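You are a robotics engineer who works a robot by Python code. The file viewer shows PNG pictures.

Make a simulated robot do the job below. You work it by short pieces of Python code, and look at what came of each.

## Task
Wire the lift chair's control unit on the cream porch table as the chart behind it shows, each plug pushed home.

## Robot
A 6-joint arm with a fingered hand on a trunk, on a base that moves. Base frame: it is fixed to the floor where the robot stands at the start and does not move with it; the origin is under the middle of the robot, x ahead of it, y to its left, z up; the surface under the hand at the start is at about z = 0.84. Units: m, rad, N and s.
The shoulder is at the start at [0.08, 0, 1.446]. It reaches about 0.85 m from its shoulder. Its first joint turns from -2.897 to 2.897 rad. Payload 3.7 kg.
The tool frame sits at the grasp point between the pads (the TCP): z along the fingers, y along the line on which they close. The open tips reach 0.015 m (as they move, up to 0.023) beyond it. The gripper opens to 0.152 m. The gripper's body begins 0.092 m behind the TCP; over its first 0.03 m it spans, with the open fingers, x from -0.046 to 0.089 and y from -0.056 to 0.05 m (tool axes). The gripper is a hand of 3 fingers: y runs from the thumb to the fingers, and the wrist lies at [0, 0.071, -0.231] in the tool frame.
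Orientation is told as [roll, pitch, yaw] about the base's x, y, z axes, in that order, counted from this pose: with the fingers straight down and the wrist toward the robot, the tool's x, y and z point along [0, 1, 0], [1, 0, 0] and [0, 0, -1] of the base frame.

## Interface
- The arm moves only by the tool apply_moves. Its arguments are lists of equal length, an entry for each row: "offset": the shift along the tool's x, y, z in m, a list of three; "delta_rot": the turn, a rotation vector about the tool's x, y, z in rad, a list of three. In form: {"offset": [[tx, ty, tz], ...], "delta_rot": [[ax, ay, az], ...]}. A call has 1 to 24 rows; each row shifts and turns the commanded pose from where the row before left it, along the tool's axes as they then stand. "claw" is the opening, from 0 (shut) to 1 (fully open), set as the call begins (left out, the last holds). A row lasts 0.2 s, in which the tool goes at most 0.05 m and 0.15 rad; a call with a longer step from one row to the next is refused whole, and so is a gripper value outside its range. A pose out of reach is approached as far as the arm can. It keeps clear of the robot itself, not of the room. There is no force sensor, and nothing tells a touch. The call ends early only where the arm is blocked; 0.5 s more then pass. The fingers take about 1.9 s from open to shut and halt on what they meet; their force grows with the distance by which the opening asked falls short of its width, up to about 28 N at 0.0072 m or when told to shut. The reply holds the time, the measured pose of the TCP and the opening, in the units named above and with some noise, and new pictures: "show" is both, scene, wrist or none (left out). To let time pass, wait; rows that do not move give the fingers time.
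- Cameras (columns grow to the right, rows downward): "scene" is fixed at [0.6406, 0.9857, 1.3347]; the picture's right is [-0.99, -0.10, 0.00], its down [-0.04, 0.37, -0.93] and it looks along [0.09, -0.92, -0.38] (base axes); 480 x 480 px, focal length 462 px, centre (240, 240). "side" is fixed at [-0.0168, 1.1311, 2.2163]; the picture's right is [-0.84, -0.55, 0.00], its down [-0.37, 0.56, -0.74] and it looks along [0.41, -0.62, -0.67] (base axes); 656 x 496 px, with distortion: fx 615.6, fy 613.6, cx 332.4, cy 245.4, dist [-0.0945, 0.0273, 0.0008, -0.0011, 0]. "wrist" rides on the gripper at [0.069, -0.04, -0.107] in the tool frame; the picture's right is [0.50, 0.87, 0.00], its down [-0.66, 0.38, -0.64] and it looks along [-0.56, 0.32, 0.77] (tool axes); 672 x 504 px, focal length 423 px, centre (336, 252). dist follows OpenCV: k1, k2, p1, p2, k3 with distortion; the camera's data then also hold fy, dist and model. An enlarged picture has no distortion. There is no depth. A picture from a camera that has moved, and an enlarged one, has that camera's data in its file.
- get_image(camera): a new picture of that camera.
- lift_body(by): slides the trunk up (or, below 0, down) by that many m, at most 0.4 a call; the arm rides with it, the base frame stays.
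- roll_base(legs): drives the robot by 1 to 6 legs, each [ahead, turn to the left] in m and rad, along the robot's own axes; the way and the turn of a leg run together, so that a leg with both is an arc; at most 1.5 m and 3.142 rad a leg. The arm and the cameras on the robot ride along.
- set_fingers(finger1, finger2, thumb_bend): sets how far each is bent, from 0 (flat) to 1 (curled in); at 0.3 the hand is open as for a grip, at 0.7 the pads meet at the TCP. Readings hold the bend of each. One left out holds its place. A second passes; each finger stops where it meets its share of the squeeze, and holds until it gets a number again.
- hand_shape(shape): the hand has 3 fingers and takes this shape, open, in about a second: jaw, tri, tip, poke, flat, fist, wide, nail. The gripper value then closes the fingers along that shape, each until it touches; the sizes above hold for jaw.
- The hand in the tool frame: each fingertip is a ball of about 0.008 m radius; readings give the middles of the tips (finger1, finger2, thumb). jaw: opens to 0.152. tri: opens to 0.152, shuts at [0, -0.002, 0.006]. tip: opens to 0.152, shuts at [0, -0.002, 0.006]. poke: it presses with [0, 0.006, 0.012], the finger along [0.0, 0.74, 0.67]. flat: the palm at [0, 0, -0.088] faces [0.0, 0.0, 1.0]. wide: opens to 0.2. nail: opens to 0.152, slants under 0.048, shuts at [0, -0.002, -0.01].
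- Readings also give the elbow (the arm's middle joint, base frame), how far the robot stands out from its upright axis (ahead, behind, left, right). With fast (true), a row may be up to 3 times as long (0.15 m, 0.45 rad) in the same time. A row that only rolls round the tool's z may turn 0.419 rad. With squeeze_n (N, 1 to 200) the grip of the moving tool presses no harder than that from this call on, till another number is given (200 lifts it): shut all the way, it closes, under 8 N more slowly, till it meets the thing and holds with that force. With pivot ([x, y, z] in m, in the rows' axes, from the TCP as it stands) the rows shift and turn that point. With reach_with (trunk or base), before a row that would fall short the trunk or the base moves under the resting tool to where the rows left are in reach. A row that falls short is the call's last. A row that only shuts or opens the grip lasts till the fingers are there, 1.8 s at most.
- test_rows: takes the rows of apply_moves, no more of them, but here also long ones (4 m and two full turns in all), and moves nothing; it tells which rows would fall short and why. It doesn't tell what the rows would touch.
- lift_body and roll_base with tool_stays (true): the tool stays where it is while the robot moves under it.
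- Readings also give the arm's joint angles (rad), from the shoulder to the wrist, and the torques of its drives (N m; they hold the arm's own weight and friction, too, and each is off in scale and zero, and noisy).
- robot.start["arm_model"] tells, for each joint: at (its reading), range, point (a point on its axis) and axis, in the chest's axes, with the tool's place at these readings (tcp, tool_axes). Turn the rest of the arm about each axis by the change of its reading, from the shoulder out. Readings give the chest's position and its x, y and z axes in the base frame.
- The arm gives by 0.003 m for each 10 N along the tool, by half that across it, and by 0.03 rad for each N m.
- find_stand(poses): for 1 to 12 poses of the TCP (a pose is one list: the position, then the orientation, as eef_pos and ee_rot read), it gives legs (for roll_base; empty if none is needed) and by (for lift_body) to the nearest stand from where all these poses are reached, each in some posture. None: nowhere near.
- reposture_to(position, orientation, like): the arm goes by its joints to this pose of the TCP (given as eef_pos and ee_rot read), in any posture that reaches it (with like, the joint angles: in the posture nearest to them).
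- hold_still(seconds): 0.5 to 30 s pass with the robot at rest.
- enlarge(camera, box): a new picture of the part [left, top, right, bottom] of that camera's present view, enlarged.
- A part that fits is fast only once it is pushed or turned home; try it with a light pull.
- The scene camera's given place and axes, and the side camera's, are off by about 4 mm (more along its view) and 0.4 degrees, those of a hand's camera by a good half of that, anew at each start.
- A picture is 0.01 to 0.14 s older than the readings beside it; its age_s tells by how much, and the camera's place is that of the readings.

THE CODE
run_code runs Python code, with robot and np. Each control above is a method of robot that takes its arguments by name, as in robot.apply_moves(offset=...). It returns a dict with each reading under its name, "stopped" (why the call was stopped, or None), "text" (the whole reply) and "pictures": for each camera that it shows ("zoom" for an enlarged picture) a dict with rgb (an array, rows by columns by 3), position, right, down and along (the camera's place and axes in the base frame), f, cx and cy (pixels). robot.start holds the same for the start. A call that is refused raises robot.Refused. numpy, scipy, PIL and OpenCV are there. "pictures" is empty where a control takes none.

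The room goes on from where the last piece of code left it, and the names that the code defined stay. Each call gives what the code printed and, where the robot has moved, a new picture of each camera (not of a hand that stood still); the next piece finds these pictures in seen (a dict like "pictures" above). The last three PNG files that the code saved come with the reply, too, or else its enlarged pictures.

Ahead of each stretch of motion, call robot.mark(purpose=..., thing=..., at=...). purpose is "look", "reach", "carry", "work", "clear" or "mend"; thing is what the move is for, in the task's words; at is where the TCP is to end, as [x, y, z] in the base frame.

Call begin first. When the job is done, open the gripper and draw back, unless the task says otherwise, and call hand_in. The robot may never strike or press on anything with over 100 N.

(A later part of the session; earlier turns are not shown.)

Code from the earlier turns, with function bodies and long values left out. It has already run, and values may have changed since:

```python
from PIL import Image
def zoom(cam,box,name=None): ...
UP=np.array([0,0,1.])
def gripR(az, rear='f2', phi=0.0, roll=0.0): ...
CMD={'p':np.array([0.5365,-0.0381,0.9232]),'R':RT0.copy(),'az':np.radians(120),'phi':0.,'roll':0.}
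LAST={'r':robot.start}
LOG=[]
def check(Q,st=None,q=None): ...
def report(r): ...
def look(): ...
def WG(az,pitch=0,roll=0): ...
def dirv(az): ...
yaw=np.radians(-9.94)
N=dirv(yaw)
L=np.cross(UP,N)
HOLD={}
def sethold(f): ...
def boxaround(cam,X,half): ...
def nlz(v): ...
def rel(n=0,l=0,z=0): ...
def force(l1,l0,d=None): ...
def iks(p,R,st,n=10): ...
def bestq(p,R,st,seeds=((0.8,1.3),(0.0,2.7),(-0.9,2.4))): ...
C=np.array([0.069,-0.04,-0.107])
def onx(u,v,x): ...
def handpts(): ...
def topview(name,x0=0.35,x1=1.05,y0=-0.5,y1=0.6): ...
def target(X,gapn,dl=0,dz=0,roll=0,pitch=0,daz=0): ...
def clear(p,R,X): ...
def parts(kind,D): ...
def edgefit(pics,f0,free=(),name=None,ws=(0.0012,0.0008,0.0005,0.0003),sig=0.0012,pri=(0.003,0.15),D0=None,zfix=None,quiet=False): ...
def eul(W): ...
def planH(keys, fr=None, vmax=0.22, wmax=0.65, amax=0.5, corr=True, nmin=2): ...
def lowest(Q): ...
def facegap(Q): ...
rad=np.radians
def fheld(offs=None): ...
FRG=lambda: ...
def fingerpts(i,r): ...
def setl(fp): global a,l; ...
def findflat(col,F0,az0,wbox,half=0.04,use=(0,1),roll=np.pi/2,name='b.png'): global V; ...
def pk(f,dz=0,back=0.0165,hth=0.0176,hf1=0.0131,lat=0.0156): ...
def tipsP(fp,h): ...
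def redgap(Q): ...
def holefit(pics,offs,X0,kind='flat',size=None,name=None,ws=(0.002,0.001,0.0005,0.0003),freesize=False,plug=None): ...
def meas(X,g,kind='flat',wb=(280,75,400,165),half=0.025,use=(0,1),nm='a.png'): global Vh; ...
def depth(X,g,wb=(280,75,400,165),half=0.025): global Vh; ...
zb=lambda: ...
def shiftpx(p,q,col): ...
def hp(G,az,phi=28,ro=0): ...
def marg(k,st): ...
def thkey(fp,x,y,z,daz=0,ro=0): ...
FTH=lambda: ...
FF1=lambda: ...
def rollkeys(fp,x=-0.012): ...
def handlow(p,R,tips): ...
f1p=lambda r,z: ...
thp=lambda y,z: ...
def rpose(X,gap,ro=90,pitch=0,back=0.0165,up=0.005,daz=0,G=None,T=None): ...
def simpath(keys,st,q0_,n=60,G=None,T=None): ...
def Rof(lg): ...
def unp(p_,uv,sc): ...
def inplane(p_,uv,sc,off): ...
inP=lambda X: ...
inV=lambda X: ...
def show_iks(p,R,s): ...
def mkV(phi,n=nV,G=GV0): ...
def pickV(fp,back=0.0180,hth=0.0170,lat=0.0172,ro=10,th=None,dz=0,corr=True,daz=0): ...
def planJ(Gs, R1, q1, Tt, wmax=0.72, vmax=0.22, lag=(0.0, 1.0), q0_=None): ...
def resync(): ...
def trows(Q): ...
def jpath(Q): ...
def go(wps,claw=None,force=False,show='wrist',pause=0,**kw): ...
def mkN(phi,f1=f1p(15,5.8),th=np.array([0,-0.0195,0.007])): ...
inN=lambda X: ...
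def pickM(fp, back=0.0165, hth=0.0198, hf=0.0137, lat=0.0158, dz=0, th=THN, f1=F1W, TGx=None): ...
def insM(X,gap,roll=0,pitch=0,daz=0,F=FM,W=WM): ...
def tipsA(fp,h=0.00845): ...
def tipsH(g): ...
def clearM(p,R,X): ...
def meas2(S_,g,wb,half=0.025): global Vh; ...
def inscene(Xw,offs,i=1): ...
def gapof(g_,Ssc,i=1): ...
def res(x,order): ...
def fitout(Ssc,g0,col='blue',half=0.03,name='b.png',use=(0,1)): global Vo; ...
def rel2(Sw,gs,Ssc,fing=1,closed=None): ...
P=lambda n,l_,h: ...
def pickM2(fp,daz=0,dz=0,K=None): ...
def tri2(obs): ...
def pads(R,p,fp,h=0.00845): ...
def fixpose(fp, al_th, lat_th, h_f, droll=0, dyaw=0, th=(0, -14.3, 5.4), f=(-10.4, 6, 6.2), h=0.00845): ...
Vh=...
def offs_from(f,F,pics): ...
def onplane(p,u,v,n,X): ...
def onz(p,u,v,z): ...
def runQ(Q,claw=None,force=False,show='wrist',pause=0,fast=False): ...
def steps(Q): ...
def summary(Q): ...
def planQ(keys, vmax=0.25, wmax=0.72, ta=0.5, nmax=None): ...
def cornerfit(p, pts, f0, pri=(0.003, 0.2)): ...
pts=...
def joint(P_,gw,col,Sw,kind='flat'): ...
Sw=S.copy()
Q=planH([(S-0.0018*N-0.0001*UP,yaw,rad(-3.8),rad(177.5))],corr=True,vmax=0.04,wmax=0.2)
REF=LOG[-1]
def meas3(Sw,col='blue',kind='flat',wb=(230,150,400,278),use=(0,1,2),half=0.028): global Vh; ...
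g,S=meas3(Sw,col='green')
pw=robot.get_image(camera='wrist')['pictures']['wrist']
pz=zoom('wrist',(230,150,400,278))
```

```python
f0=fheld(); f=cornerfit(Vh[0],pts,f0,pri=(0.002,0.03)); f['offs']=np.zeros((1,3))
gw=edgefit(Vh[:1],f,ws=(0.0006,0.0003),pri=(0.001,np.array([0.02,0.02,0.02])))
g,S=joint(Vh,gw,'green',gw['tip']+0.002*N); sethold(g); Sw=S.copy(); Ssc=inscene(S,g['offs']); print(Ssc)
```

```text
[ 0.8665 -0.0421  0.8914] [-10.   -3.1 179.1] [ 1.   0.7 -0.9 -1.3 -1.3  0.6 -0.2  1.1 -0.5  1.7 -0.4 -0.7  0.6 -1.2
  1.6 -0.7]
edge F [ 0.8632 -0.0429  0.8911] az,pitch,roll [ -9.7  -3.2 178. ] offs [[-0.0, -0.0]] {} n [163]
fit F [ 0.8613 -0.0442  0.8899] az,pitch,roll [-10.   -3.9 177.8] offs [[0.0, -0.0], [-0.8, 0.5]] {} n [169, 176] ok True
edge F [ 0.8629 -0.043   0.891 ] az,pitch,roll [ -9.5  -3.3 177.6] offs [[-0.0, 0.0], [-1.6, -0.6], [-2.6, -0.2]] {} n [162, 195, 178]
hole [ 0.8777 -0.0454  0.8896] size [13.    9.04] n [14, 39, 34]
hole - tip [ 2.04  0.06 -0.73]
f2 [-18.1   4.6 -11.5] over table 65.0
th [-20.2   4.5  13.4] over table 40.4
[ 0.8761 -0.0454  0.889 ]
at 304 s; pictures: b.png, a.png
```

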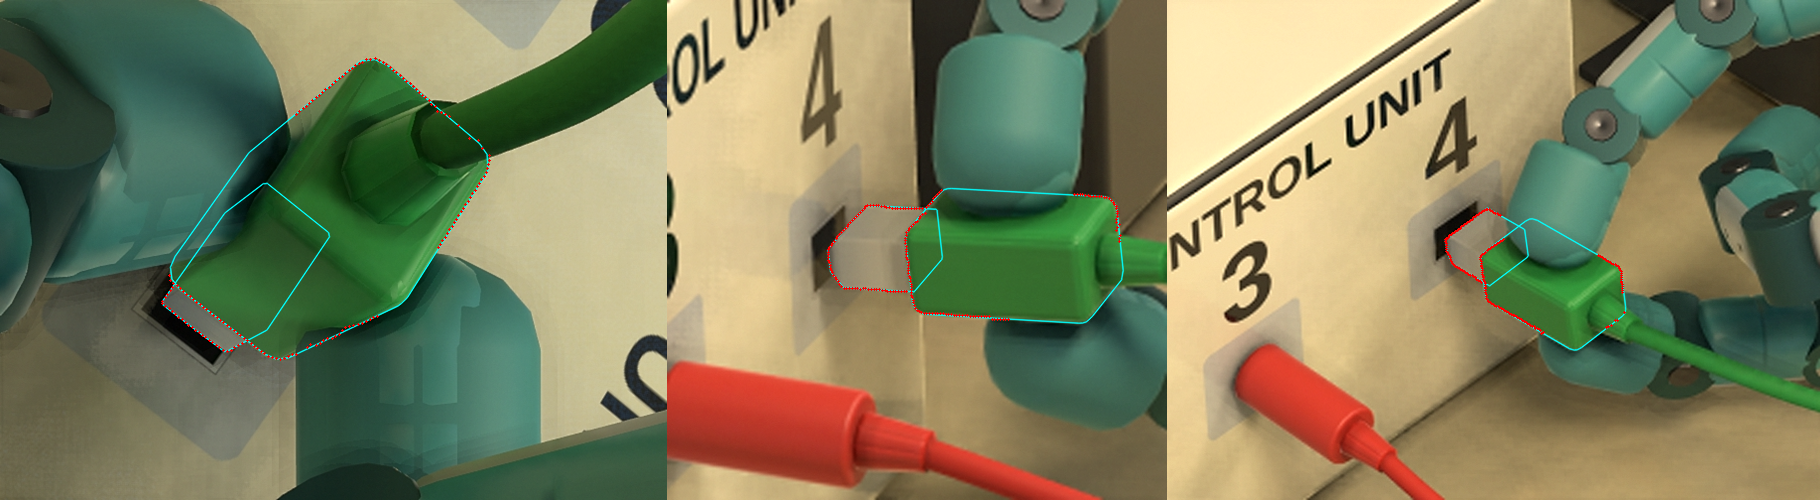

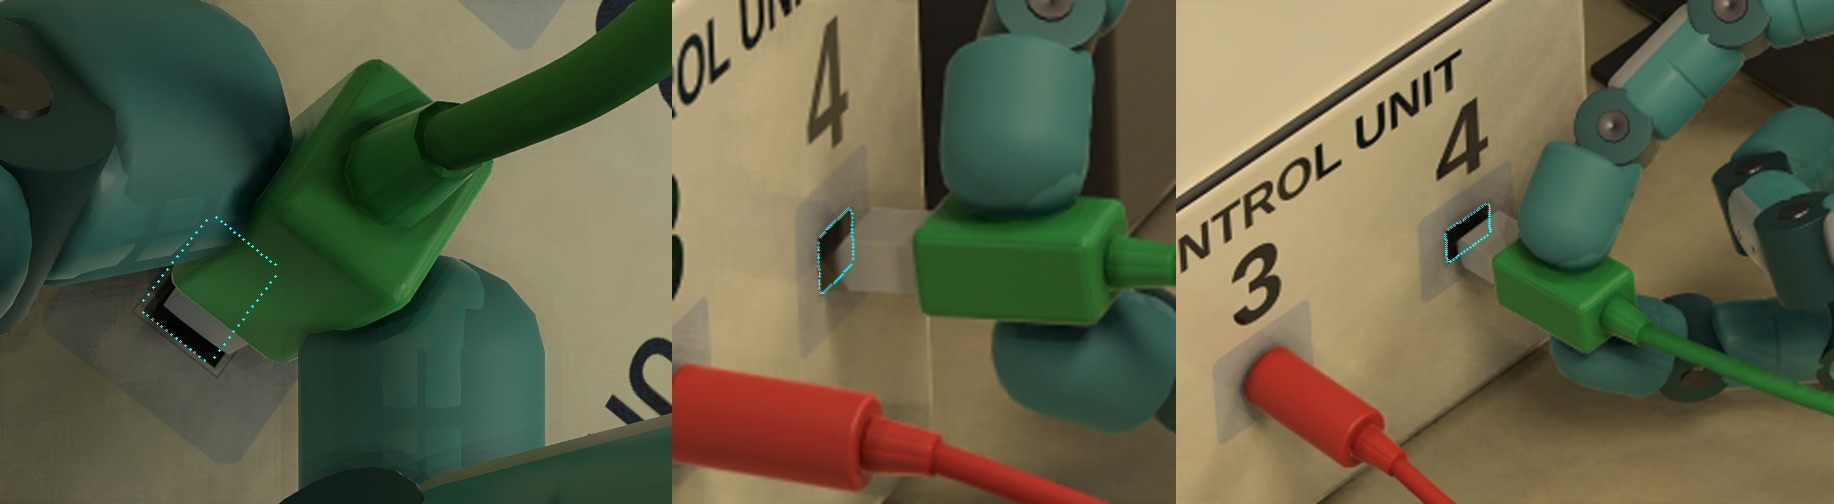

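```python
r=go([rel(1.8,0,-0.6),rel(13.5,0,-0.6)],vmax=0.02); force(LOG[-1],REF); look()
g0=dict(g); g0['F']=Ssc-0.007*N
gs=fitout(Ssc,g0,col='green'); rel2(Sw,gs,Ssc)
```

```text
t 305.3 stop None eef [ 0.8478 -0.0478  0.901 ] cam-cmd [-3.1 -1.4  0.8] mm rot [ 0.35 -0.12 -0.04] deg eef-cmd [-3.4 -2.6  0.6]
  bend [1.0, 0.72, 0.34] tips [[-0.0197, -0.0111, -0.0469], [-0.005, 0.0033, 0.005], [-0.0004, -0.0233, 0.0094]] q [1.368, 0.204, 0.0, 1.377, 0.625, -1.433, -1.593] tau [-1.58, 9.57, 1.39, 5.68, 0.7, 0.91, 0.68]
dtau [-0.65  1.05 -0.03  0.07  0.75  0.46] per N along n [-0.011  0.426  0.142  0.064  0.193  0.08 ] F(n,l,z) [ 5.6  1.5 -2.2] n only 4.0
cam-cmd [-3.1 -1.4  0.8] rot [ 0.35 -0.12 -0.04]
fit F [ 0.8695 -0.0459  0.8883] az,pitch,roll [ -8.5   0.7 177.2] offs [[0.0, -0.0], [-0.6, 0.4]] {} n [182, 167] ok True
edge F [ 0.8702 -0.0488  0.887 ] az,pitch,roll [ -9.5  -0.1 178.7] offs [[-0.0, 0.0], [0.4, -0.6]] {} n [179, 155]
gap 7.1 off-axis 0.1
th [-23.9  -6.1 -13.1]
finger now [-22.   -4.8  14.2]
finger closed [-21.9  -5.   13.9]
plug axis 0 [-5.3 -4.4 -2. ]
plug axis 0.028 [-33.3  -4.6  -2. ]
plug axis 0.037 [-42.3  -4.7  -2. ]
at 305 s; pictures: scene, wrist, side, b.png
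```

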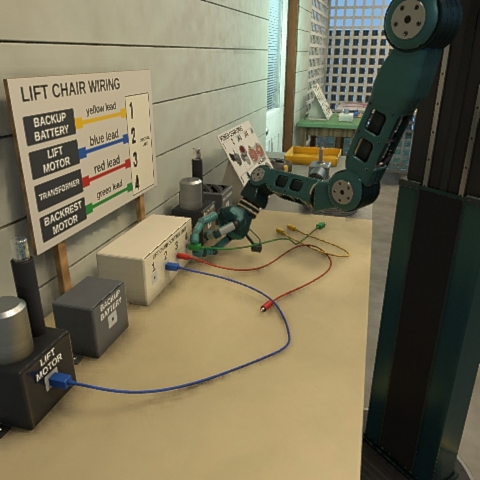

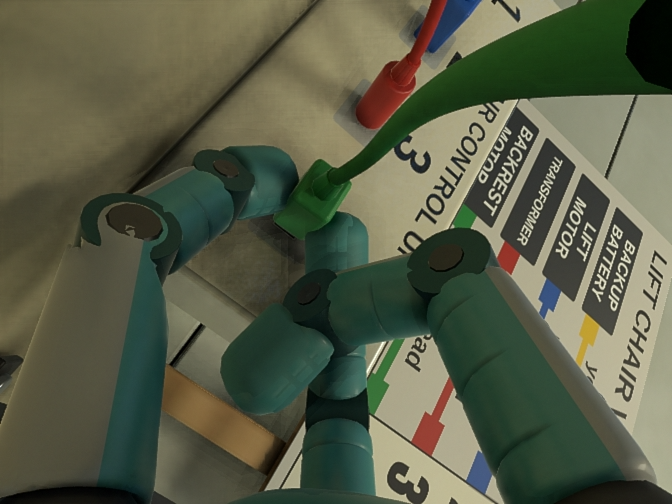

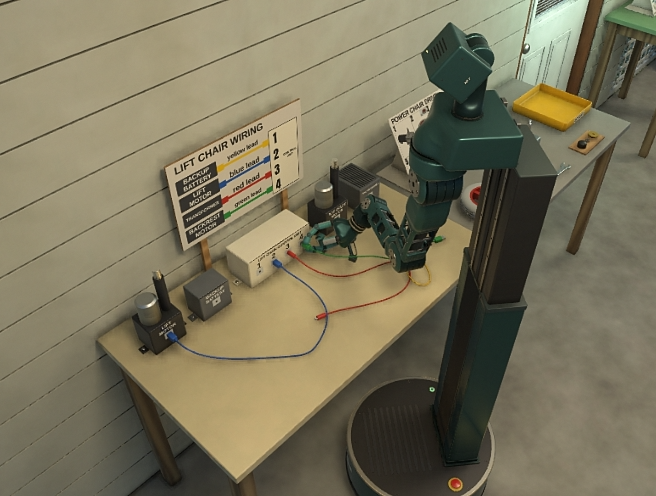

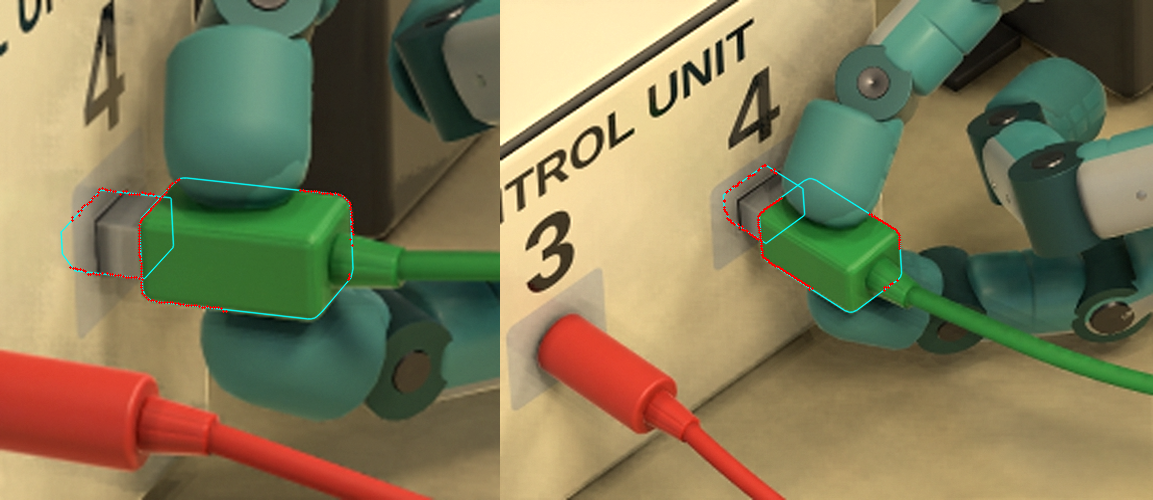

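```python
r=go([rel(-4.5,0,-1.0)],vmax=0.03); force(LOG[-1],REF); look()
gs=fitout(Ssc,g0,col='green'); rel2(Sw,gs,Ssc)
for lg in LOG:
    t=lg['fingertips'][2]
    if t[2]<0.004 and t[1]>-0.04: print(round(lg['t'],1),lg['bend'],(np.array(lg['fingertips'])*1000).round(1).tolist())
```

```text
t 306.0 stop None eef [ 0.8462 -0.0471  0.9006] cam-cmd [-0.6 -2.   1.7] mm rot [ 0.21 -0.23 -0.16] deg eef-cmd [-0.6 -2.6  1.2]
  bend [1.0, 0.71, 0.34] tips [[-0.0197, -0.0111, -0.0469], [-0.0046, 0.0032, 0.0056], [-0.0004, -0.0233, 0.0094]] q [1.372, 0.195, 0.0, 1.388, 0.627, -1.433, -1.595] tau [-0.32, 6.95, 1.18, 4.63, 0.24, -0.06, 0.01]
dtau [ 0.61 -1.57 -1.08 -0.39 -0.22 -0.21] per N along n [-0.011  0.425  0.141  0.063  0.192  0.08 ] F(n,l,z) [-1.7 -0.4 -1.4] n only -2.1
cam-cmd [-0.6 -2.   1.7] rot [ 0.21 -0.23 -0.16]
fit F [ 0.8694 -0.0452  0.8888] az,pitch,roll [ -8.5   0.8 177.6] offs [[0.0, -0.0], [-0.8, 0.6]] {} n [178, 176] ok True
edge F [ 0.8703 -0.0484  0.8872] az,pitch,roll [ -9.5  -0.3 178.5] offs [[-0.0, 0.0], [0.3, -0.4]] {} n [171, 141]
gap 6.9 off-axis 0.0
th [-25.6  -6.  -13.3]
finger now [-23.8  -4.   13.7]
finger closed [-23.7  -4.9  13.7]
plug axis 0 [-5.2 -4.  -1.9]
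plug axis 0.028 [-33.2  -4.2  -1.7]
plug axis 0.037 [-42.2  -4.3  -1.7]
7.5 [0.62, 0.95, 0.63] [[21.1, 12.5, 6.1], [17.9, -9.9, -38.4], [-0.1, -15.4, -0.2]]
8.4 [0.62, 0.95, 0.57] [[21.1, 12.5, 6.1], [17.9, -9.9, -38.4], [0.3, -27.5, 1.5]]
9.9 [0.62, 0.95, 0.57] [[21.1, 12.5, 6.1], [17.9, -9.9, -38.4], [0.3, -27.5, 1.5]]
10.7 [0.62, 0.95, 0.61] [[21.1, 12.5, 6.1], [17.9, -9.9, -38.4], [-0.2, -21.0, 0.7]]
11.8 [0.62, 0.95, 0.6] [[21.1, 12.5, 6.1], [17.9, -9.9, -38.4], [0.2, -19.3, -2.5]]
13.0 [0.62, 0.95, 0.6] [[20.0, 12.2, 5.2], [17.9, -9.9, -38.4], [1.0, -17.6, -2.8]]
14.1 [0.64, 0.95, 0.68] [[14.3, 8.1, 10.7], [17.9, -9.9, -38.4], [-0.3, -12.3, 3.1]]
15.7 [0.64, 0.95, 0.68] [[14.3, 8.1, 10.7], [17.9, -9.9, -38.4], [0.7, -11.5, 3.6]]
18.8 [0.64, 0.95, 0.68] [[14.3, 8.1, 10.7], [17.9, -9.9, -38.4], [0.7, -11.5, 3.6]]
19.8 [0.64, 0.95, 0.68] [[14.3, 8.1, 10.7], [17.9, -9.9, -38.4], [0.7, -11.5, 3.6]]
21.5 [0.7, 0.95, 0.69] [[5.0, 3.3, 8.3], [17.9, -9.9, -38.4], [-0.2, -9.2, 3.1]]
23.1 [0.71, 0.95, 0.69] [[3.8, 2.0, 8.0], [17.9, -9.9, -38.4], [-0.2, -9.2, 3.1]]
24.1 [0.62, 0.95, 0.58] [[19.8, 12.2, 6.9], [17.9, -9.9, -38.4], [-0.8, -25.8, 0.6]]
26.2 [0.61, 0.95, 0.58] [[21.1, 12.3, 7.2], [17.9, -9.9, -38.4], [-0.2, -25.2, 0.3]]
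26.9 [0.61, 0.95, 0.58] [[21.1, 12.3, 7.2], [17.9, -9.9, -38.4], [0.5, -23.8, -2.4]]
28.2 [0.66, 0.95, 0.84] [[14.9, 9.6, 4.3], [18.2, -10.1, -39.2], [-0.5, 13.0, -10.8]]
29.9 [0.72, 0.96, 0.81] [[5.4, 3.6, 0.3], [17.6, -10.7, -39.2], [-0.2, 10.7, -11.4]]
30.8 [0.61, 0.95, 0.61] [[22.3, 12.5, 5.7], [18.0, -10.8, -38.7], [-0.6, -19.6, 0.0]]
32.8 [0.61, 0.95, 0.58] [[22.3, 12.5, 5.7], [18.0, -10.8, -38.7], [-0.5, -24.6, 0.2]]
34.1 [0.64, 0.95, 0.79] [[14.6, 8.9, 9.8], [18.0, -11.3, -37.5], [0.3, 8.5, -8.8]]
35.5 [0.7, 0.95, 0.7] [[7.7, 4.0, 6.8], [17.8, -9.4, -38.0], [-0.4, -6.4, 2.3]]
36.5 [0.6, 0.95, 0.65] [[24.2, 13.9, 5.6], [17.8, -9.4, -38.0], [0.2, -14.1, -0.3]]
39.1 [0.6, 0.95, 0.65] [[24.2, 13.9, 5.6], [17.8, -9.4, -38.0], [0.2, -14.1, -0.3]]
40.7 [0.6, 0.95, 0.64] [[24.2, 13.9, 5.6], [17.8, -9.4, -38.0], [0.0, -14.3, -2.2]]
41.3 [0.6, 0.95, 0.64] [[24.2, 13.9, 5.6], [17.8, -9.4, -38.0], [-0.2, -14.9, 0.3]]
42.6 [0.67, 0.95, 0.62] [[11.0, 6.4, 7.2], [17.8, -9.4, -38.0], [0.6, -15.2, -2.9]]
44.0 [0.59, 0.95, 0.66] [[24.9, 13.3, 7.0], [17.8, -9.4, -38.0], [0.6, -7.2, -3.6]]
45.4 [0.59, 0.95, 0.64] [[24.8, 14.9, 6.5], [17.8, -9.4, -38.0], [0.2, -15.5, 0.2]]
63.1 [0.61, 0.95, 0.59] [[22.6, 12.2, 5.9], [18.2, -10.0, -38.1], [0.0, -23.7, 0.4]]
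65.2 [0.61, 0.95, 0.59] [[21.8, 13.1, 6.2], [18.2, -10.0, -38.1], [0.0, -23.7, 0.4]]
65.9 [0.61, 0.95, 0.59] [[21.8, 13.1, 6.2], [18.2, -10.0, -38.1], [0.0, -23.7, 0.4]]
67.1 [0.69, 0.95, 0.68] [[9.0, 5.1, 5.8], [18.2, -10.0, -38.1], [0.1, -8.3, -0.8]]
68.4 [0.69, 0.95, 0.69] [[9.0, 5.1, 5.8], [18.2, -10.0, -38.1], [-0.4, -5.3, -2.3]]
69.3 [0.69, 0.95, 0.68] [[9.0, 5.1, 5.8], [18.2, -10.0, -38.1], [0.3, -1.4, -4.7]]
70.4 [0.68, 0.95, 0.68] [[8.5, 5.0, 7.0], [18.2, -10.0, -38.1], [0.3, -2.9, -1.9]]
71.5 [0.63, 0.95, 0.61] [[19.5, 10.0, 5.1], [18.2, -10.0, -38.1], [0.5, -21.3, 0.4]]
72.6 [0.63, 0.95, 0.61] [[18.8, 11.7, 5.9], [18.2, -10.0, -38.1], [-0.1, -19.8, 0.0]]
73.9 [0.7, 0.95, 0.65] [[8.1, 4.6, 6.1], [18.2, -10.0, -38.1], [0.5, -12.2, -1.6]]
75.4 [0.69, 0.95, 0.67] [[9.0, 5.5, 5.2], [18.2, -10.0, -38.1], [0.0, -7.9, -0.8]]
75.9 [0.69, 0.95, 0.67] [[9.0, 5.5, 5.2], [18.2, -10.0, -38.1], [0.0, -7.9, -0.8]]
76.9 [0.7, 0.95, 0.65] [[7.3, 3.1, 6.7], [18.2, -10.0, -38.1], [-0.2, -9.9, -3.8]]
158.5 [0.6, 0.95, 0.58] [[23.7, 13.6, 6.5], [17.9, -11.0, -37.8], [0.4, -25.9, 1.8]]
160.2 [0.6, 0.95, 0.58] [[23.7, 13.6, 6.5], [17.9, -11.0, -37.8], [0.1, -24.9, 0.2]]
161.5 [0.61, 0.96, 0.76] [[19.1, 11.6, 11.2], [18.3, -11.3, -39.0], [-0.1, 6.5, -11.1]]
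162.7 [0.59, 0.95, 0.57] [[25.3, 13.5, 6.7], [17.9, -11.5, -38.0], [0.0, -27.3, -0.6]]
163.9 [0.59, 0.95, 0.57] [[25.3, 13.5, 6.7], [17.9, -11.5, -38.0], [0.2, -27.4, -0.5]]
241.8 [0.72, 0.72, 0.66] [[5.7, 4.7, 2.0], [-6.2, 2.8, 2.0], [0.2, -9.0, 1.7]]
at 306 s; pictures: scene, wrist, side, b.png
```

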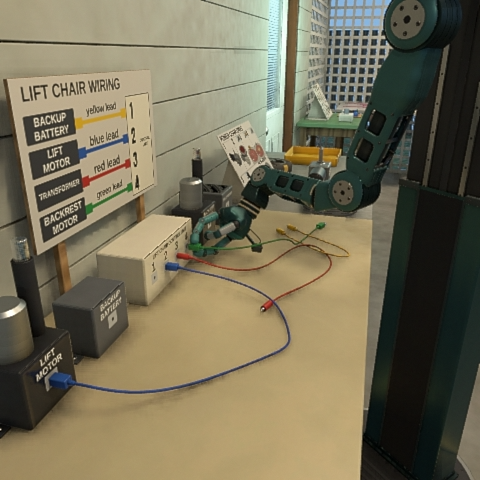

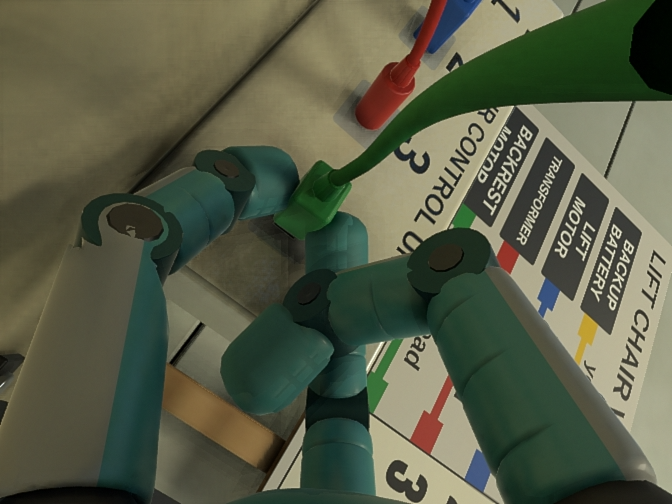

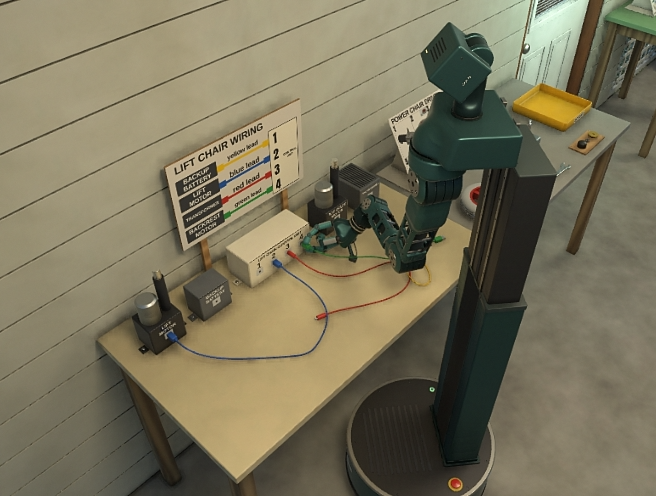

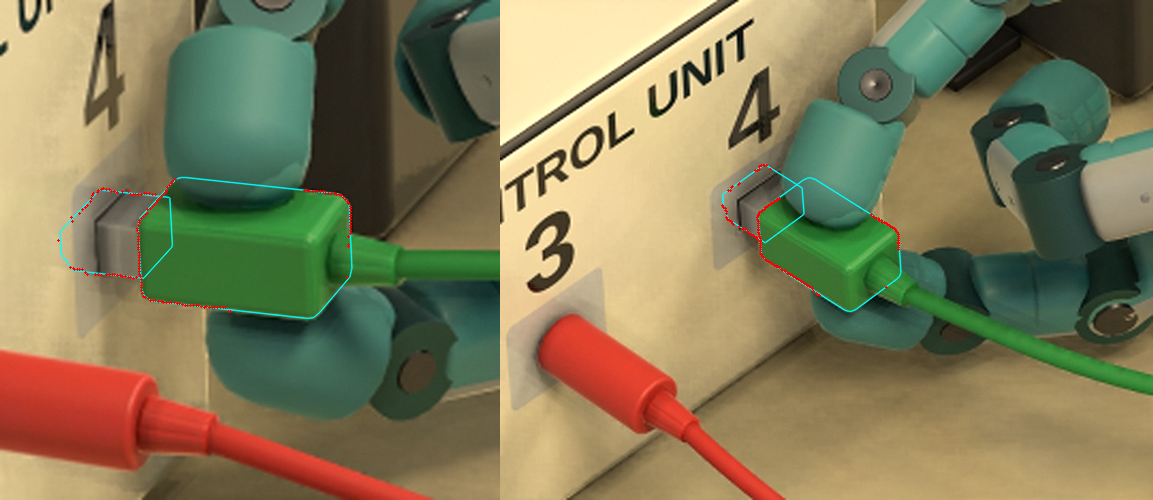

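```python
r=robot.set_fingers(finger2=0.655); report(r); look()
gs=fitout(Ssc,g0,col='green'); rel2(Sw,gs,Ssc)
def stage2plan(Sw,n,l,z,fc,dpitch=0,droll=0,dyaw=0,dip=1.5,fing=1):
    th=np.array(LAST['r']['fingertips'][2]); mid=(th+np.array(fc))/2; fr=(mid,HOLD['W']); G=LAST['p']+LAST['R']@mid; e0=eul(LAST['R']@HOLD['W']); 
    if e0[2]<-2: e0[2]+=2*np.pi
    Gt=Sw+(n*N+l*L+z*UP)/1000; e1=e0+np.radians([dyaw,dpitch,droll]); d=Gt-G; d[2]=0
    keys=[(G+0.2*d-dip/1000*UP,*(e0+0.15*(e1-e0))),(G+0.65*d-dip/1000*UP,*(e0+0.6*(e1-e0))),(Gt,*e1)]
    Q=planH(keys,fr=fr,corr=True,vmax=0.04,wmax=0.3); dp=LAST['p']-CMD['p']
    for k in Q:
        R=LAST['R']@CMD['R'].T@gripR(k[3],'f2',k[4],k[5]); print([nlz(k[:3]+dp+R@np.array(t)-Sw).round(1).tolist() for t in (th,LAST['r']['fingertips'][fing],fc)])
    print((lowest(Q)*1000).round(0),check(Q)); return Q
Q=stage2plan(Sw,-45.5,-0.3,0,(-0.0006,0.0003,0.0015),dpitch=-7)
```

```text
t 307.2 stop None eef [ 0.8467 -0.0459  0.8987] eef-cmd [-0.1 -1.4 -0.7]
  bend [1.0, 0.65, 0.34] tips [[-0.0197, -0.0111, -0.0469], [-0.0133, 0.0078, 0.0083], [-0.0004, -0.0233, 0.0094]] q [1.368, 0.195, 0.0, 1.389, 0.62, -1.436, -1.59] tau [-0.48, 9.51, 1.06, 4.84, 0.65, 0.05, 0.1]
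cam-cmd [-0.3 -1.8  0. ] rot [ 0.26  0.26 -0.22]
fit F [ 0.8693 -0.0459  0.8888] az,pitch,roll [ -6.6  -0.5 178.2] offs [[0.0, -0.0], [-0.6, 0.6]] {} n [173, 243] ok True
edge F [ 0.8702 -0.0494  0.8872] az,pitch,roll [ -7.4  -0.7 178.3] offs [[-0.0, 0.0], [0.6, -0.6]] {} n [219, 168]
gap 7.1 off-axis 0.4
th [-25.6  -5.3 -15.1]
finger now [-14.7  -4.6  16.8]
finger closed [-23.4  -4.1  11.9]
plug axis 0 [-5.1 -5.  -1.8]
plug axis 0.028 [-33.1  -6.2  -1.4]
plug axis 0.037 [-42.   -6.6  -1.3]
[[-31.6, -3.9, -16.3], [-19.8, -3.2, 15.2], [-34.5, -3.7, 8.4]]
[[-40.0, -1.7, -16.1], [-26.5, -1.0, 14.8], [-41.6, -1.5, 8.8]]
[[-45.2, -0.4, -12.4], [-30.5, 0.3, 17.9], [-45.8, -0.2, 12.4]]
[11. 13. 18.] {'n': 3, 'margin': 0.44, 'err': 0.0, 'jump': 0.06, 'q': array([ 1.35,  0.19,  1.46,  0.55, -1.57, -1.49])}
at 307 s; pictures: scene, wrist, side, b.png
```

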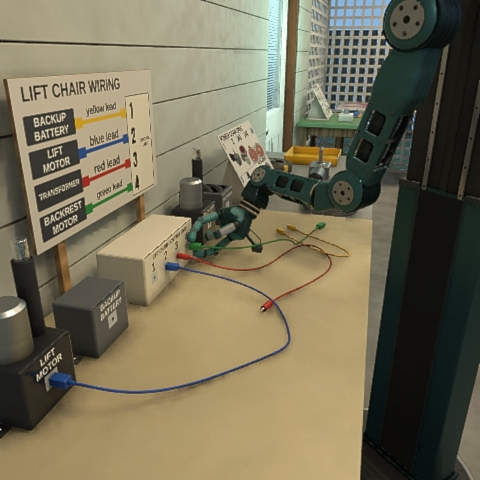

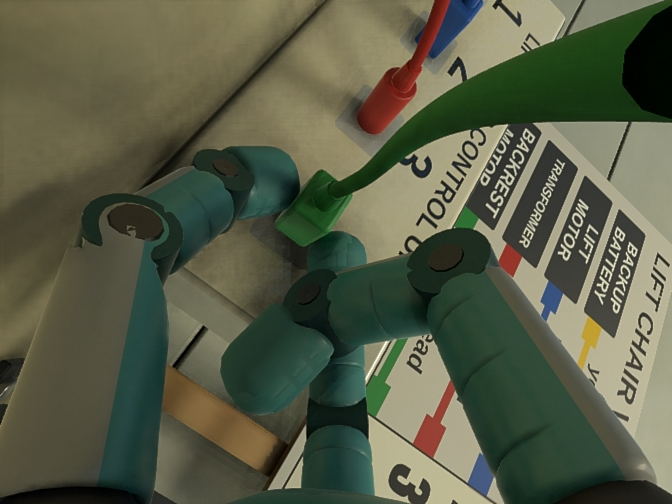

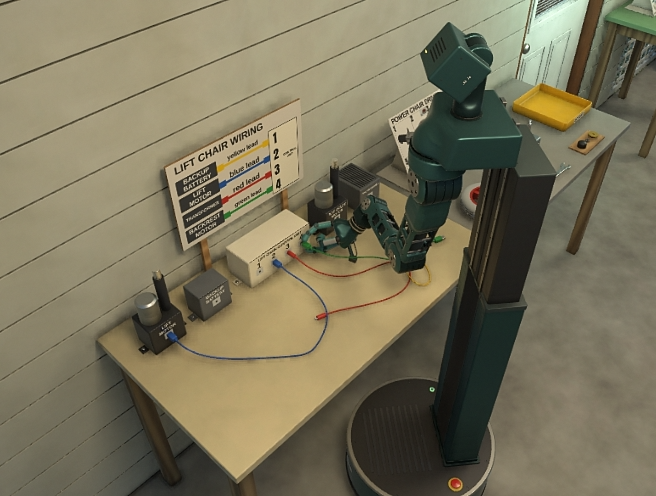

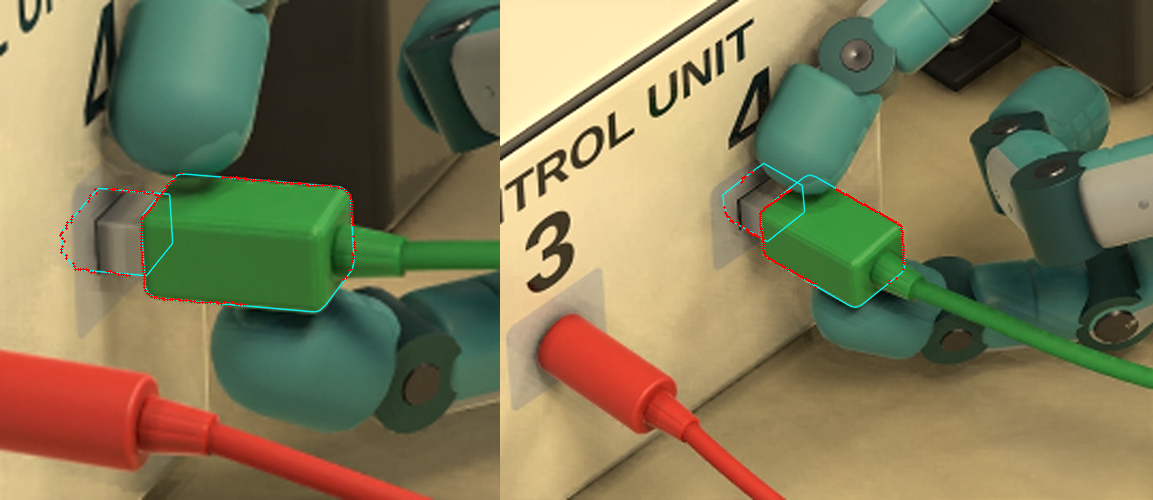

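```python
Q=stage2plan(Sw,-46,-2.5,0.3,(-0.0006,0.0003,0.0015),dpitch=-6,dip=0)
robot.mark(purpose='work',thing='green lead plug, regrip behind its body',at=Q[-1,:3].round(4).tolist())
r=runQ(Q); look()
gs=fitout(Ssc,g0,col='green'); rel2(Sw,gs,Ssc)
def relief(gs,Sw,gap,wb=(220,150,420,300),name='a.png'):
    pw=zoom('wrist',wb); a_=dirv(gs['ang'][0]); g0=dict(F=Sw-gap*WG(*gs['ang'])[:,0],ang=gs['ang'],kind=gs['kind'],offs=np.zeros((0,3)))
    gw=edgefit([pw],g0,ws=(0.0015,0.001,0.0006,0.0003),name=name,pri=(0.001,np.array([0.02,0.02,0.02])))
    d=gw['F']-pw['position']; F=gw['F']+d*(-gap-(gw['F']-Sw)@N)/(d@N)
    for s in (0,0.028,0.037): print('axis',s,nlz(F-s*gw['W'][:,0]-Sw).round(1))
    for t in LAST['r']['fingertips']:
        if t[2]>-0.02: print('tip',nlz(LAST['p']+LAST['R']@np.array(t)-Sw).round(1))
relief(gs,Sw,0.0071)
```

```text
[[-31.8, -4.6, -14.8], [-20.1, -3.9, 16.8], [-34.8, -4.4, 9.9]]
[[-39.9, -3.4, -14.7], [-26.8, -2.7, 16.3], [-41.8, -3.2, 10.1]]
[[-45.5, -2.6, -12.1], [-31.3, -1.9, 18.4], [-46.5, -2.4, 12.7]]
[12. 14. 18.] {'n': 3, 'margin': 0.452, 'err': 0.0, 'jump': 0.05, 'q': array([ 1.36,  0.18,  1.46,  0.56, -1.55, -1.51])}
t 308.3 stop None eef [ 0.8299 -0.0411  0.9028] cam-cmd [-0.7  0.7 -0.4] mm rot [ 0.29  0.35 -0.19] deg eef-cmd [-0.4 -2.5  0.4]
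  bend [1.0, 0.65, 0.34] tips [[-0.0197, -0.0111, -0.0469], [-0.0156, 0.009, 0.0063], [-0.0004, -0.0233, 0.0094]] q [1.367, 0.176, 0.0, 1.477, 0.562, -1.567, -1.499] tau [-0.26, 8.96, 1.4, 4.86, 0.64, 0.07, 0.05]
cam-cmd [-0.7  0.7 -0.4] rot [ 0.29  0.35 -0.19]
fit F [ 0.8694 -0.0464  0.8887] az,pitch,roll [ -4.9  -1.4 179.1] offs [[0.0, -0.0], [-0.5, 0.5]] {} n [161, 150] ok True
edge F [ 0.87   -0.0492  0.8876] az,pitch,roll [ -6.2  -2.  179. ] offs [[-0.0, 0.0], [0.4, -0.4]] {} n [252, 214]
gap 7.2 off-axis 0.6
th [-45.9  -1.7 -12.2]
finger now [-30.7  -3.5  20.2]
finger closed [-40.9  -0.5  14.4]
plug axis 0 [-5.3 -4.8 -1.5]
plug axis 0.028 [-33.3  -6.6  -0.5]
plug axis 0.037 [-42.2  -7.2  -0.2]
edge F [ 0.8716 -0.0439  0.8907] az,pitch,roll [ -5.3  -0.7 178.3] offs [[-0.0, -0.0]] {} n [170]
axis 0 [-7.1  0.2  1.2]
axis 0.028 [-35.   -2.1   1.5]
axis 0.037 [-44.   -2.8   1.6]
tip [-31.1  -2.   19.8]
tip [-46.3  -0.2 -12.6]
at 308 s; pictures: scene, wrist, side, b.png, a.png
```

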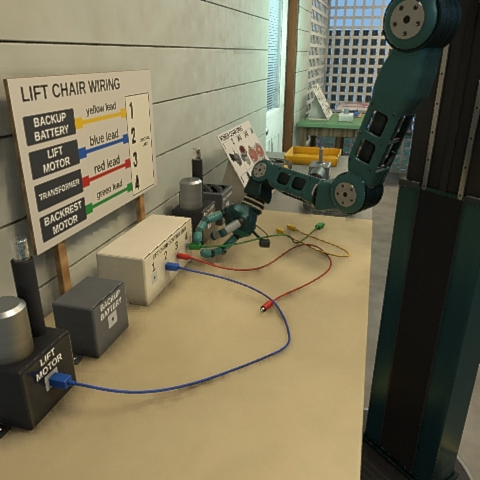

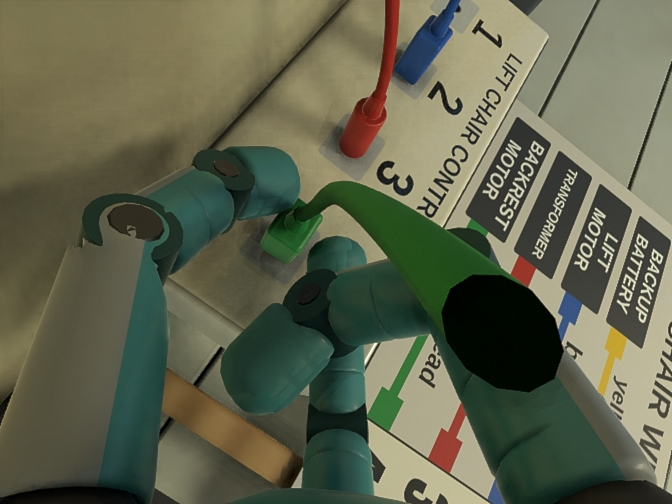

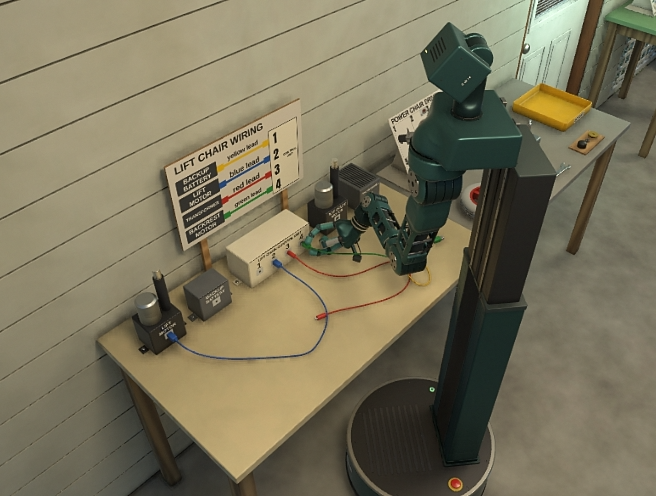

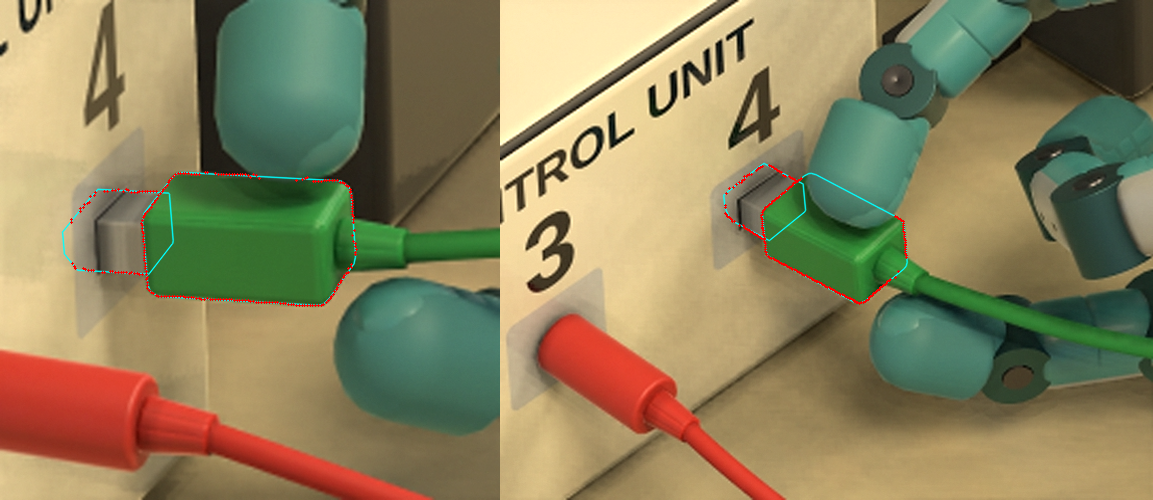

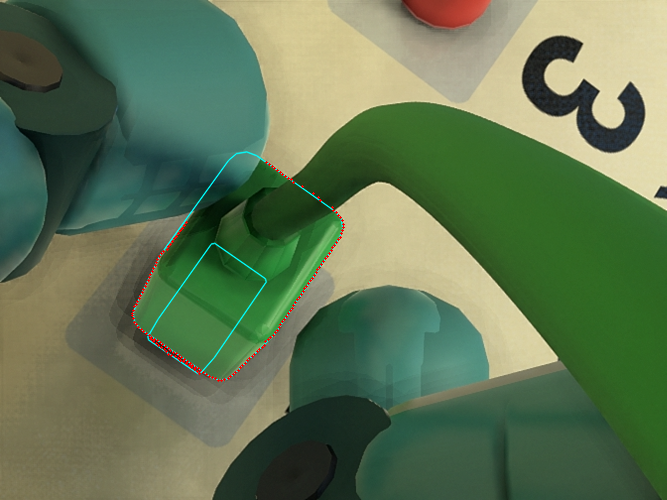

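```python
def aroundaxis(Sw,n,l,z,fc,droll,vmax=0.05,wmax=0.6):
    th=np.array(LAST['r']['fingertips'][2]); mid=(th+np.array(fc))/2; Wh=LAST['R'].T@WG(yaw,0,0)
    return planH([(Sw+(n*N+l*L+z*UP)/1000,yaw,0,rad(droll))],fr=(mid,Wh),corr=True,vmax=vmax,wmax=wmax)
fc=(-0.0008,0.0005,0.0018)
Q=aroundaxis(Sw,-46.3,-2.8,1.4,fc,-43); summary(Q)
dp=LAST['p']-CMD['p']
for k in Q[1::2]:
    R=gripR(k[3],'f2',k[4],k[5]); print([nlz(k[:3]+dp+R@np.array(t)-Sw).round(0).tolist() for t in (LAST['r']['fingertips'][2],LAST['r']['fingertips'][1],fc,C,(0.036,0.021,-0.04),(-0.042,0.024,-0.043))])
```

```text
7 {'n': 7, 'margin': 0.43, 'err': 0.0, 'jump': 0.13, 'q': array([ 0.96,  0.07,  1.88, -0.23, -1.58, -1.29])} max step (np.float64(0.001), np.float64(0.116))
low [22. 28. 33. 39. 45. 51. 56.]
face [57. 57. 57. 57. 57. 57. 57.]
j2 min 0.07 j6 min -1.58
every row is in reach
fingertips at the 
[[-46.0, -4.0, -12.0], [-31.0, 1.0, 20.0], [-47.0, 2.0, 13.0], [-168.0, -58.0, 15.0], [-98.0, 1.0, 43.0], [-34.0, -41.0, 60.0]]
[[-46.0, -7.0, -10.0], [-31.0, 5.0, 20.0], [-47.0, 4.0, 12.0], [-168.0, -54.0, 28.0], [-97.0, 10.0, 42.0], [-34.0, -27.0, 68.0]]
[[-46.0, -10.0, -8.0], [-31.0, 8.0, 18.0], [-47.0, 5.0, 11.0], [-168.0, -47.0, 40.0], [-97.0, 18.0, 39.0], [-34.0, -11.0, 73.0]]
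at 308 s; pictures: scene, wrist, side
```

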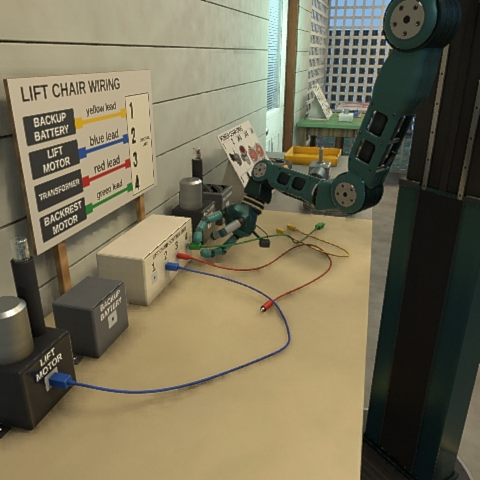

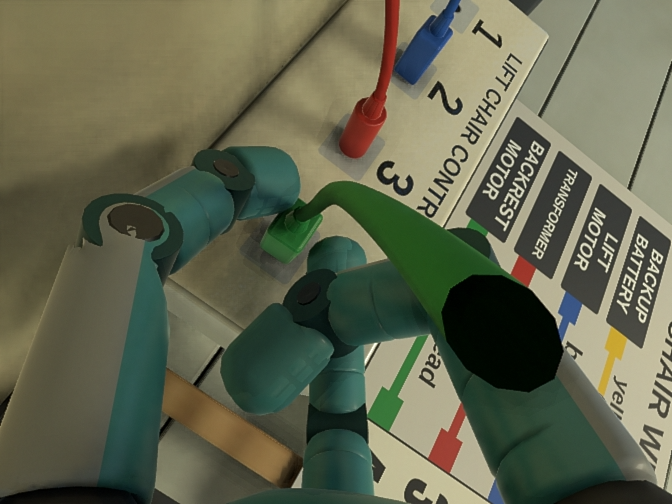

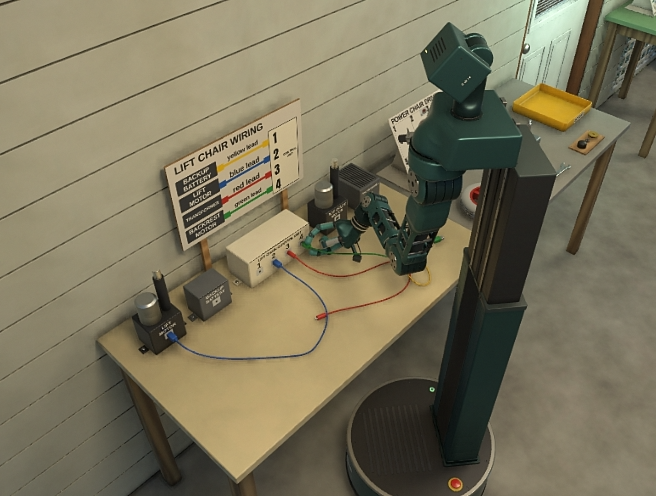

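```python
r=robot.set_fingers(finger2=0.735); report(r); look()
fc=LAST['r']['fingertips'][1]
Q=aroundaxis(Sw,-46.3,-2.6,1.2,fc,-43)
r=runQ(Q); look(); REF2=LOG[-1]
gs=fitout(Ssc,g0,col='green'); rel2(Sw,gs,Ssc)
Image.fromarray(zoom('wrist',(220,150,420,300))['rgb']).save('a.png')
```

```text
t 309.2 stop None eef [ 0.8301 -0.0412  0.9028] eef-cmd [-0.2 -2.6  0.4]
  bend [1.0, 0.73, 0.34] tips [[-0.0197, -0.0111, -0.0469], [-0.0032, 0.0017, 0.0021], [-0.0004, -0.0233, 0.0094]] q [1.368, 0.176, 0.0, 1.473, 0.562, -1.566, -1.503] tau [-0.66, 8.22, 0.59, 5.3, 0.63, 0.03, 0.16]
cam-cmd [-0.3 -2.5 -0.5] rot [ 0.35  0.24 -0.25]
t 311.0 stop None eef [ 0.83   -0.0312  0.9011] cam-cmd [ 0.2 -2.   1.2] mm rot [ 0.35  0.09 -0.02] deg eef-cmd [-0.2 -1.9  0.8]
  bend [1.0, 0.73, 0.34] tips [[-0.0197, -0.0111, -0.0469], [-0.0032, 0.0017, 0.0021], [-0.0004, -0.0233, 0.0094]] q [0.955, 0.061, 0.0, 1.897, -0.225, -1.583, -1.286] tau [-0.61, 6.41, 1.08, 5.98, -0.23, 0.49, 0.28]
cam-cmd [ 0.2 -2.   1.2] rot [ 0.35  0.09 -0.02]
fit F [ 0.8694 -0.0465  0.889 ] az,pitch,roll [ -4.   -3.  180.4] offs [[0.0, -0.0], [-0.4, 0.5]] {} n [131, 146] ok True
edge F [ 0.87   -0.0486  0.8881] az,pitch,roll [ -4.6  -3.6 180.3] offs [[-0.0, 0.0], [0.1, -0.3]] {} n [197, 129]
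gap 7.1 off-axis 0.9
th [-46.8 -10.7  -7.1]
finger now [-45.3   6.8  12.3]
finger closed [-41.9   8.3  11.6]
plug axis 0 [-5.5 -4.3 -1. ]
plug axis 0.028 [-33.3  -6.9   0.8]
plug axis 0.037 [-42.2  -7.7   1.4]
at 311 s; pictures: scene, wrist, side, b.png, a.png
```

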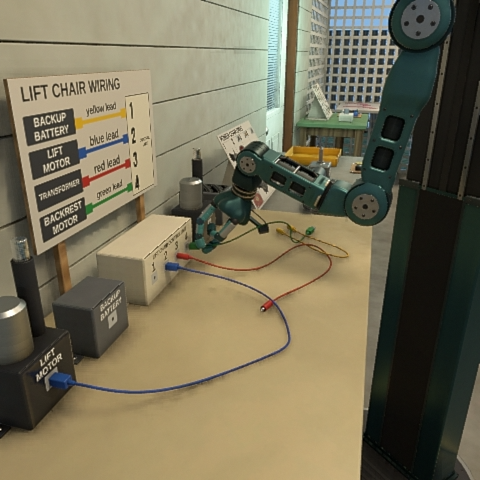

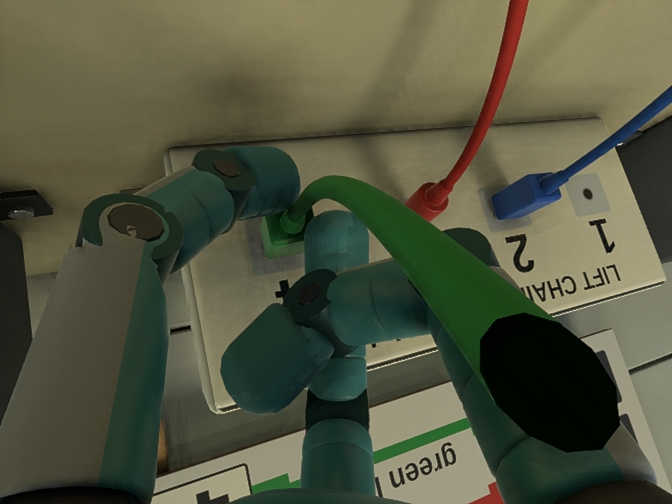

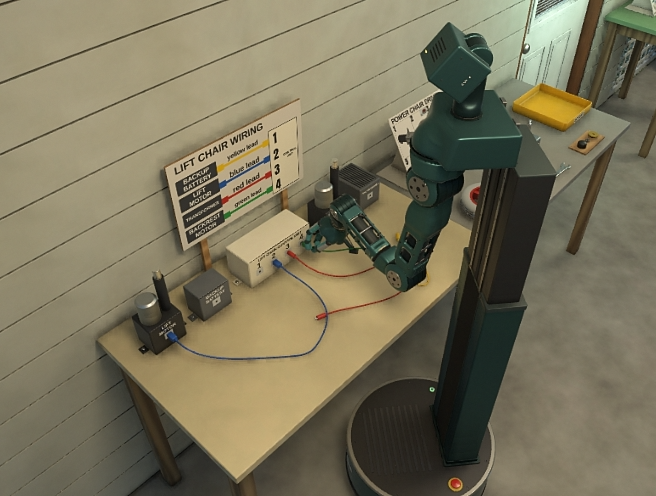

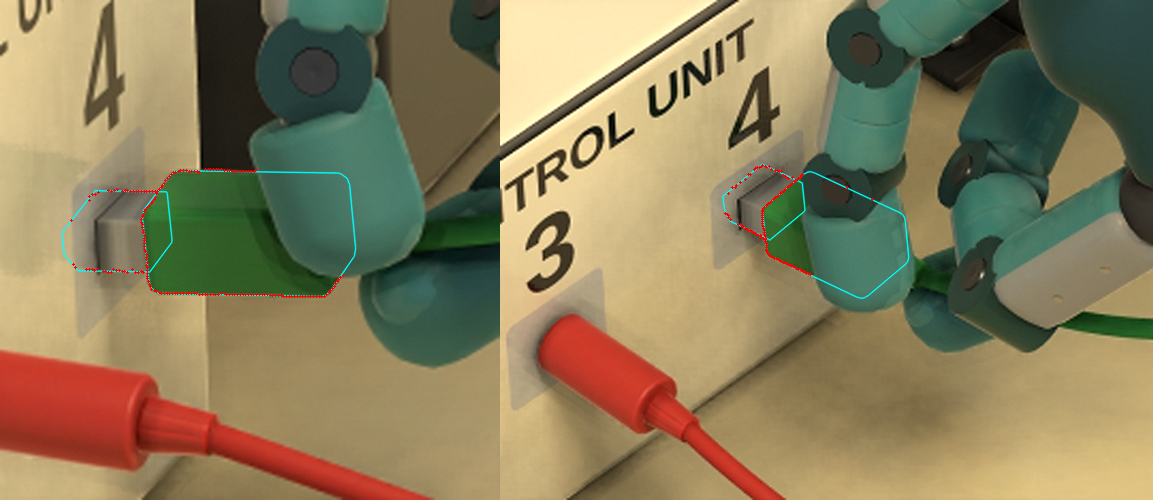

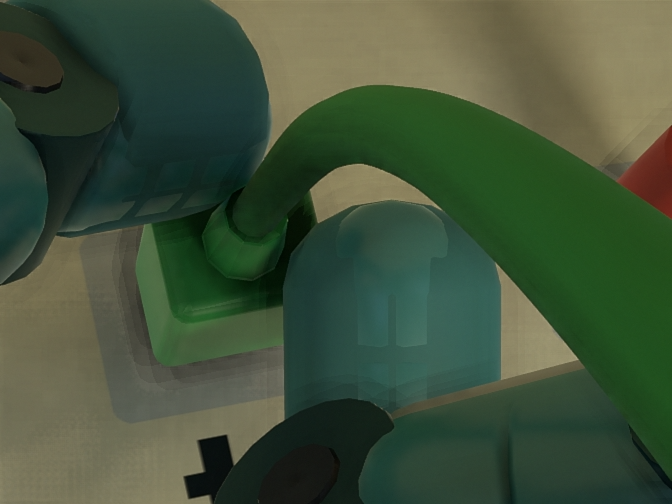

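```python
robot.mark(purpose='work',thing='green lead plug home in socket 4',at=(CMD['p']+0.02*N+0.002*L).round(4).tolist())
r=go([rel(4,0,-0.3),rel(9,1.2,-1.6),rel(17,1.8,-2.2)],vmax=0.018); force(LOG[-1],REF2); look()
g0['F']=Ssc-0.003*N; g0['ang']=np.array([yaw,0,np.pi])
gs=fitout(Ssc,g0,col='green'); rel2(Sw,gs,Ssc)
```

```text
t 312.4 stop None eef [ 0.8385 -0.031   0.8996] cam-cmd [-8.9 -0.8  0.4] mm rot [0.31 0.6  0.02] deg eef-cmd [-8.7 -0.5  1.5]
  bend [1.0, 0.75, 0.34] tips [[-0.0197, -0.0111, -0.0469], [0.0009, -0.0011, 0.0013], [-0.0002, -0.024, 0.0084]] q [0.942, 0.094, 0.0, 1.848, -0.232, -1.583, -1.278] tau [-1.12, 14.24, 1.03, 6.91, -0.33, 3.07, 1.71]
dtau [-0.51  7.83  0.93 -0.1   2.58  1.43] per N along n [-0.004  0.495  0.16   0.01   0.208  0.082] F(n,l,z) [15.4 -0.6 -3.3] n only 13.7
cam-cmd [-8.9 -0.8  0.4] rot [0.31 0.6  0.02]
fit F [ 0.872  -0.0471  0.8878] az,pitch,roll [ -6.2   1.4 180. ] offs [[0.0, -0.0], [-0.4, 0.3]] {} n [191, 139] ok True
edge F [ 0.8727 -0.049   0.887 ] az,pitch,roll [ -5.4   1.7 180.4] offs [[0.0, 0.0], [0.2, -0.4]] {} n [177, 124]
gap 4.5 off-axis 0.1
th [-39.6 -10.1  -8.9]
finger now [-41.4   7.2   7.6]
finger closed [-33.8   9.8   9.3]
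plug axis 0 [-2.7 -4.2 -2. ]
plug axis 0.028 [-30.6  -6.4  -2.9]
plug axis 0.037 [-39.6  -7.1  -3.1]
at 312 s; pictures: scene, wrist, side, b.png
```

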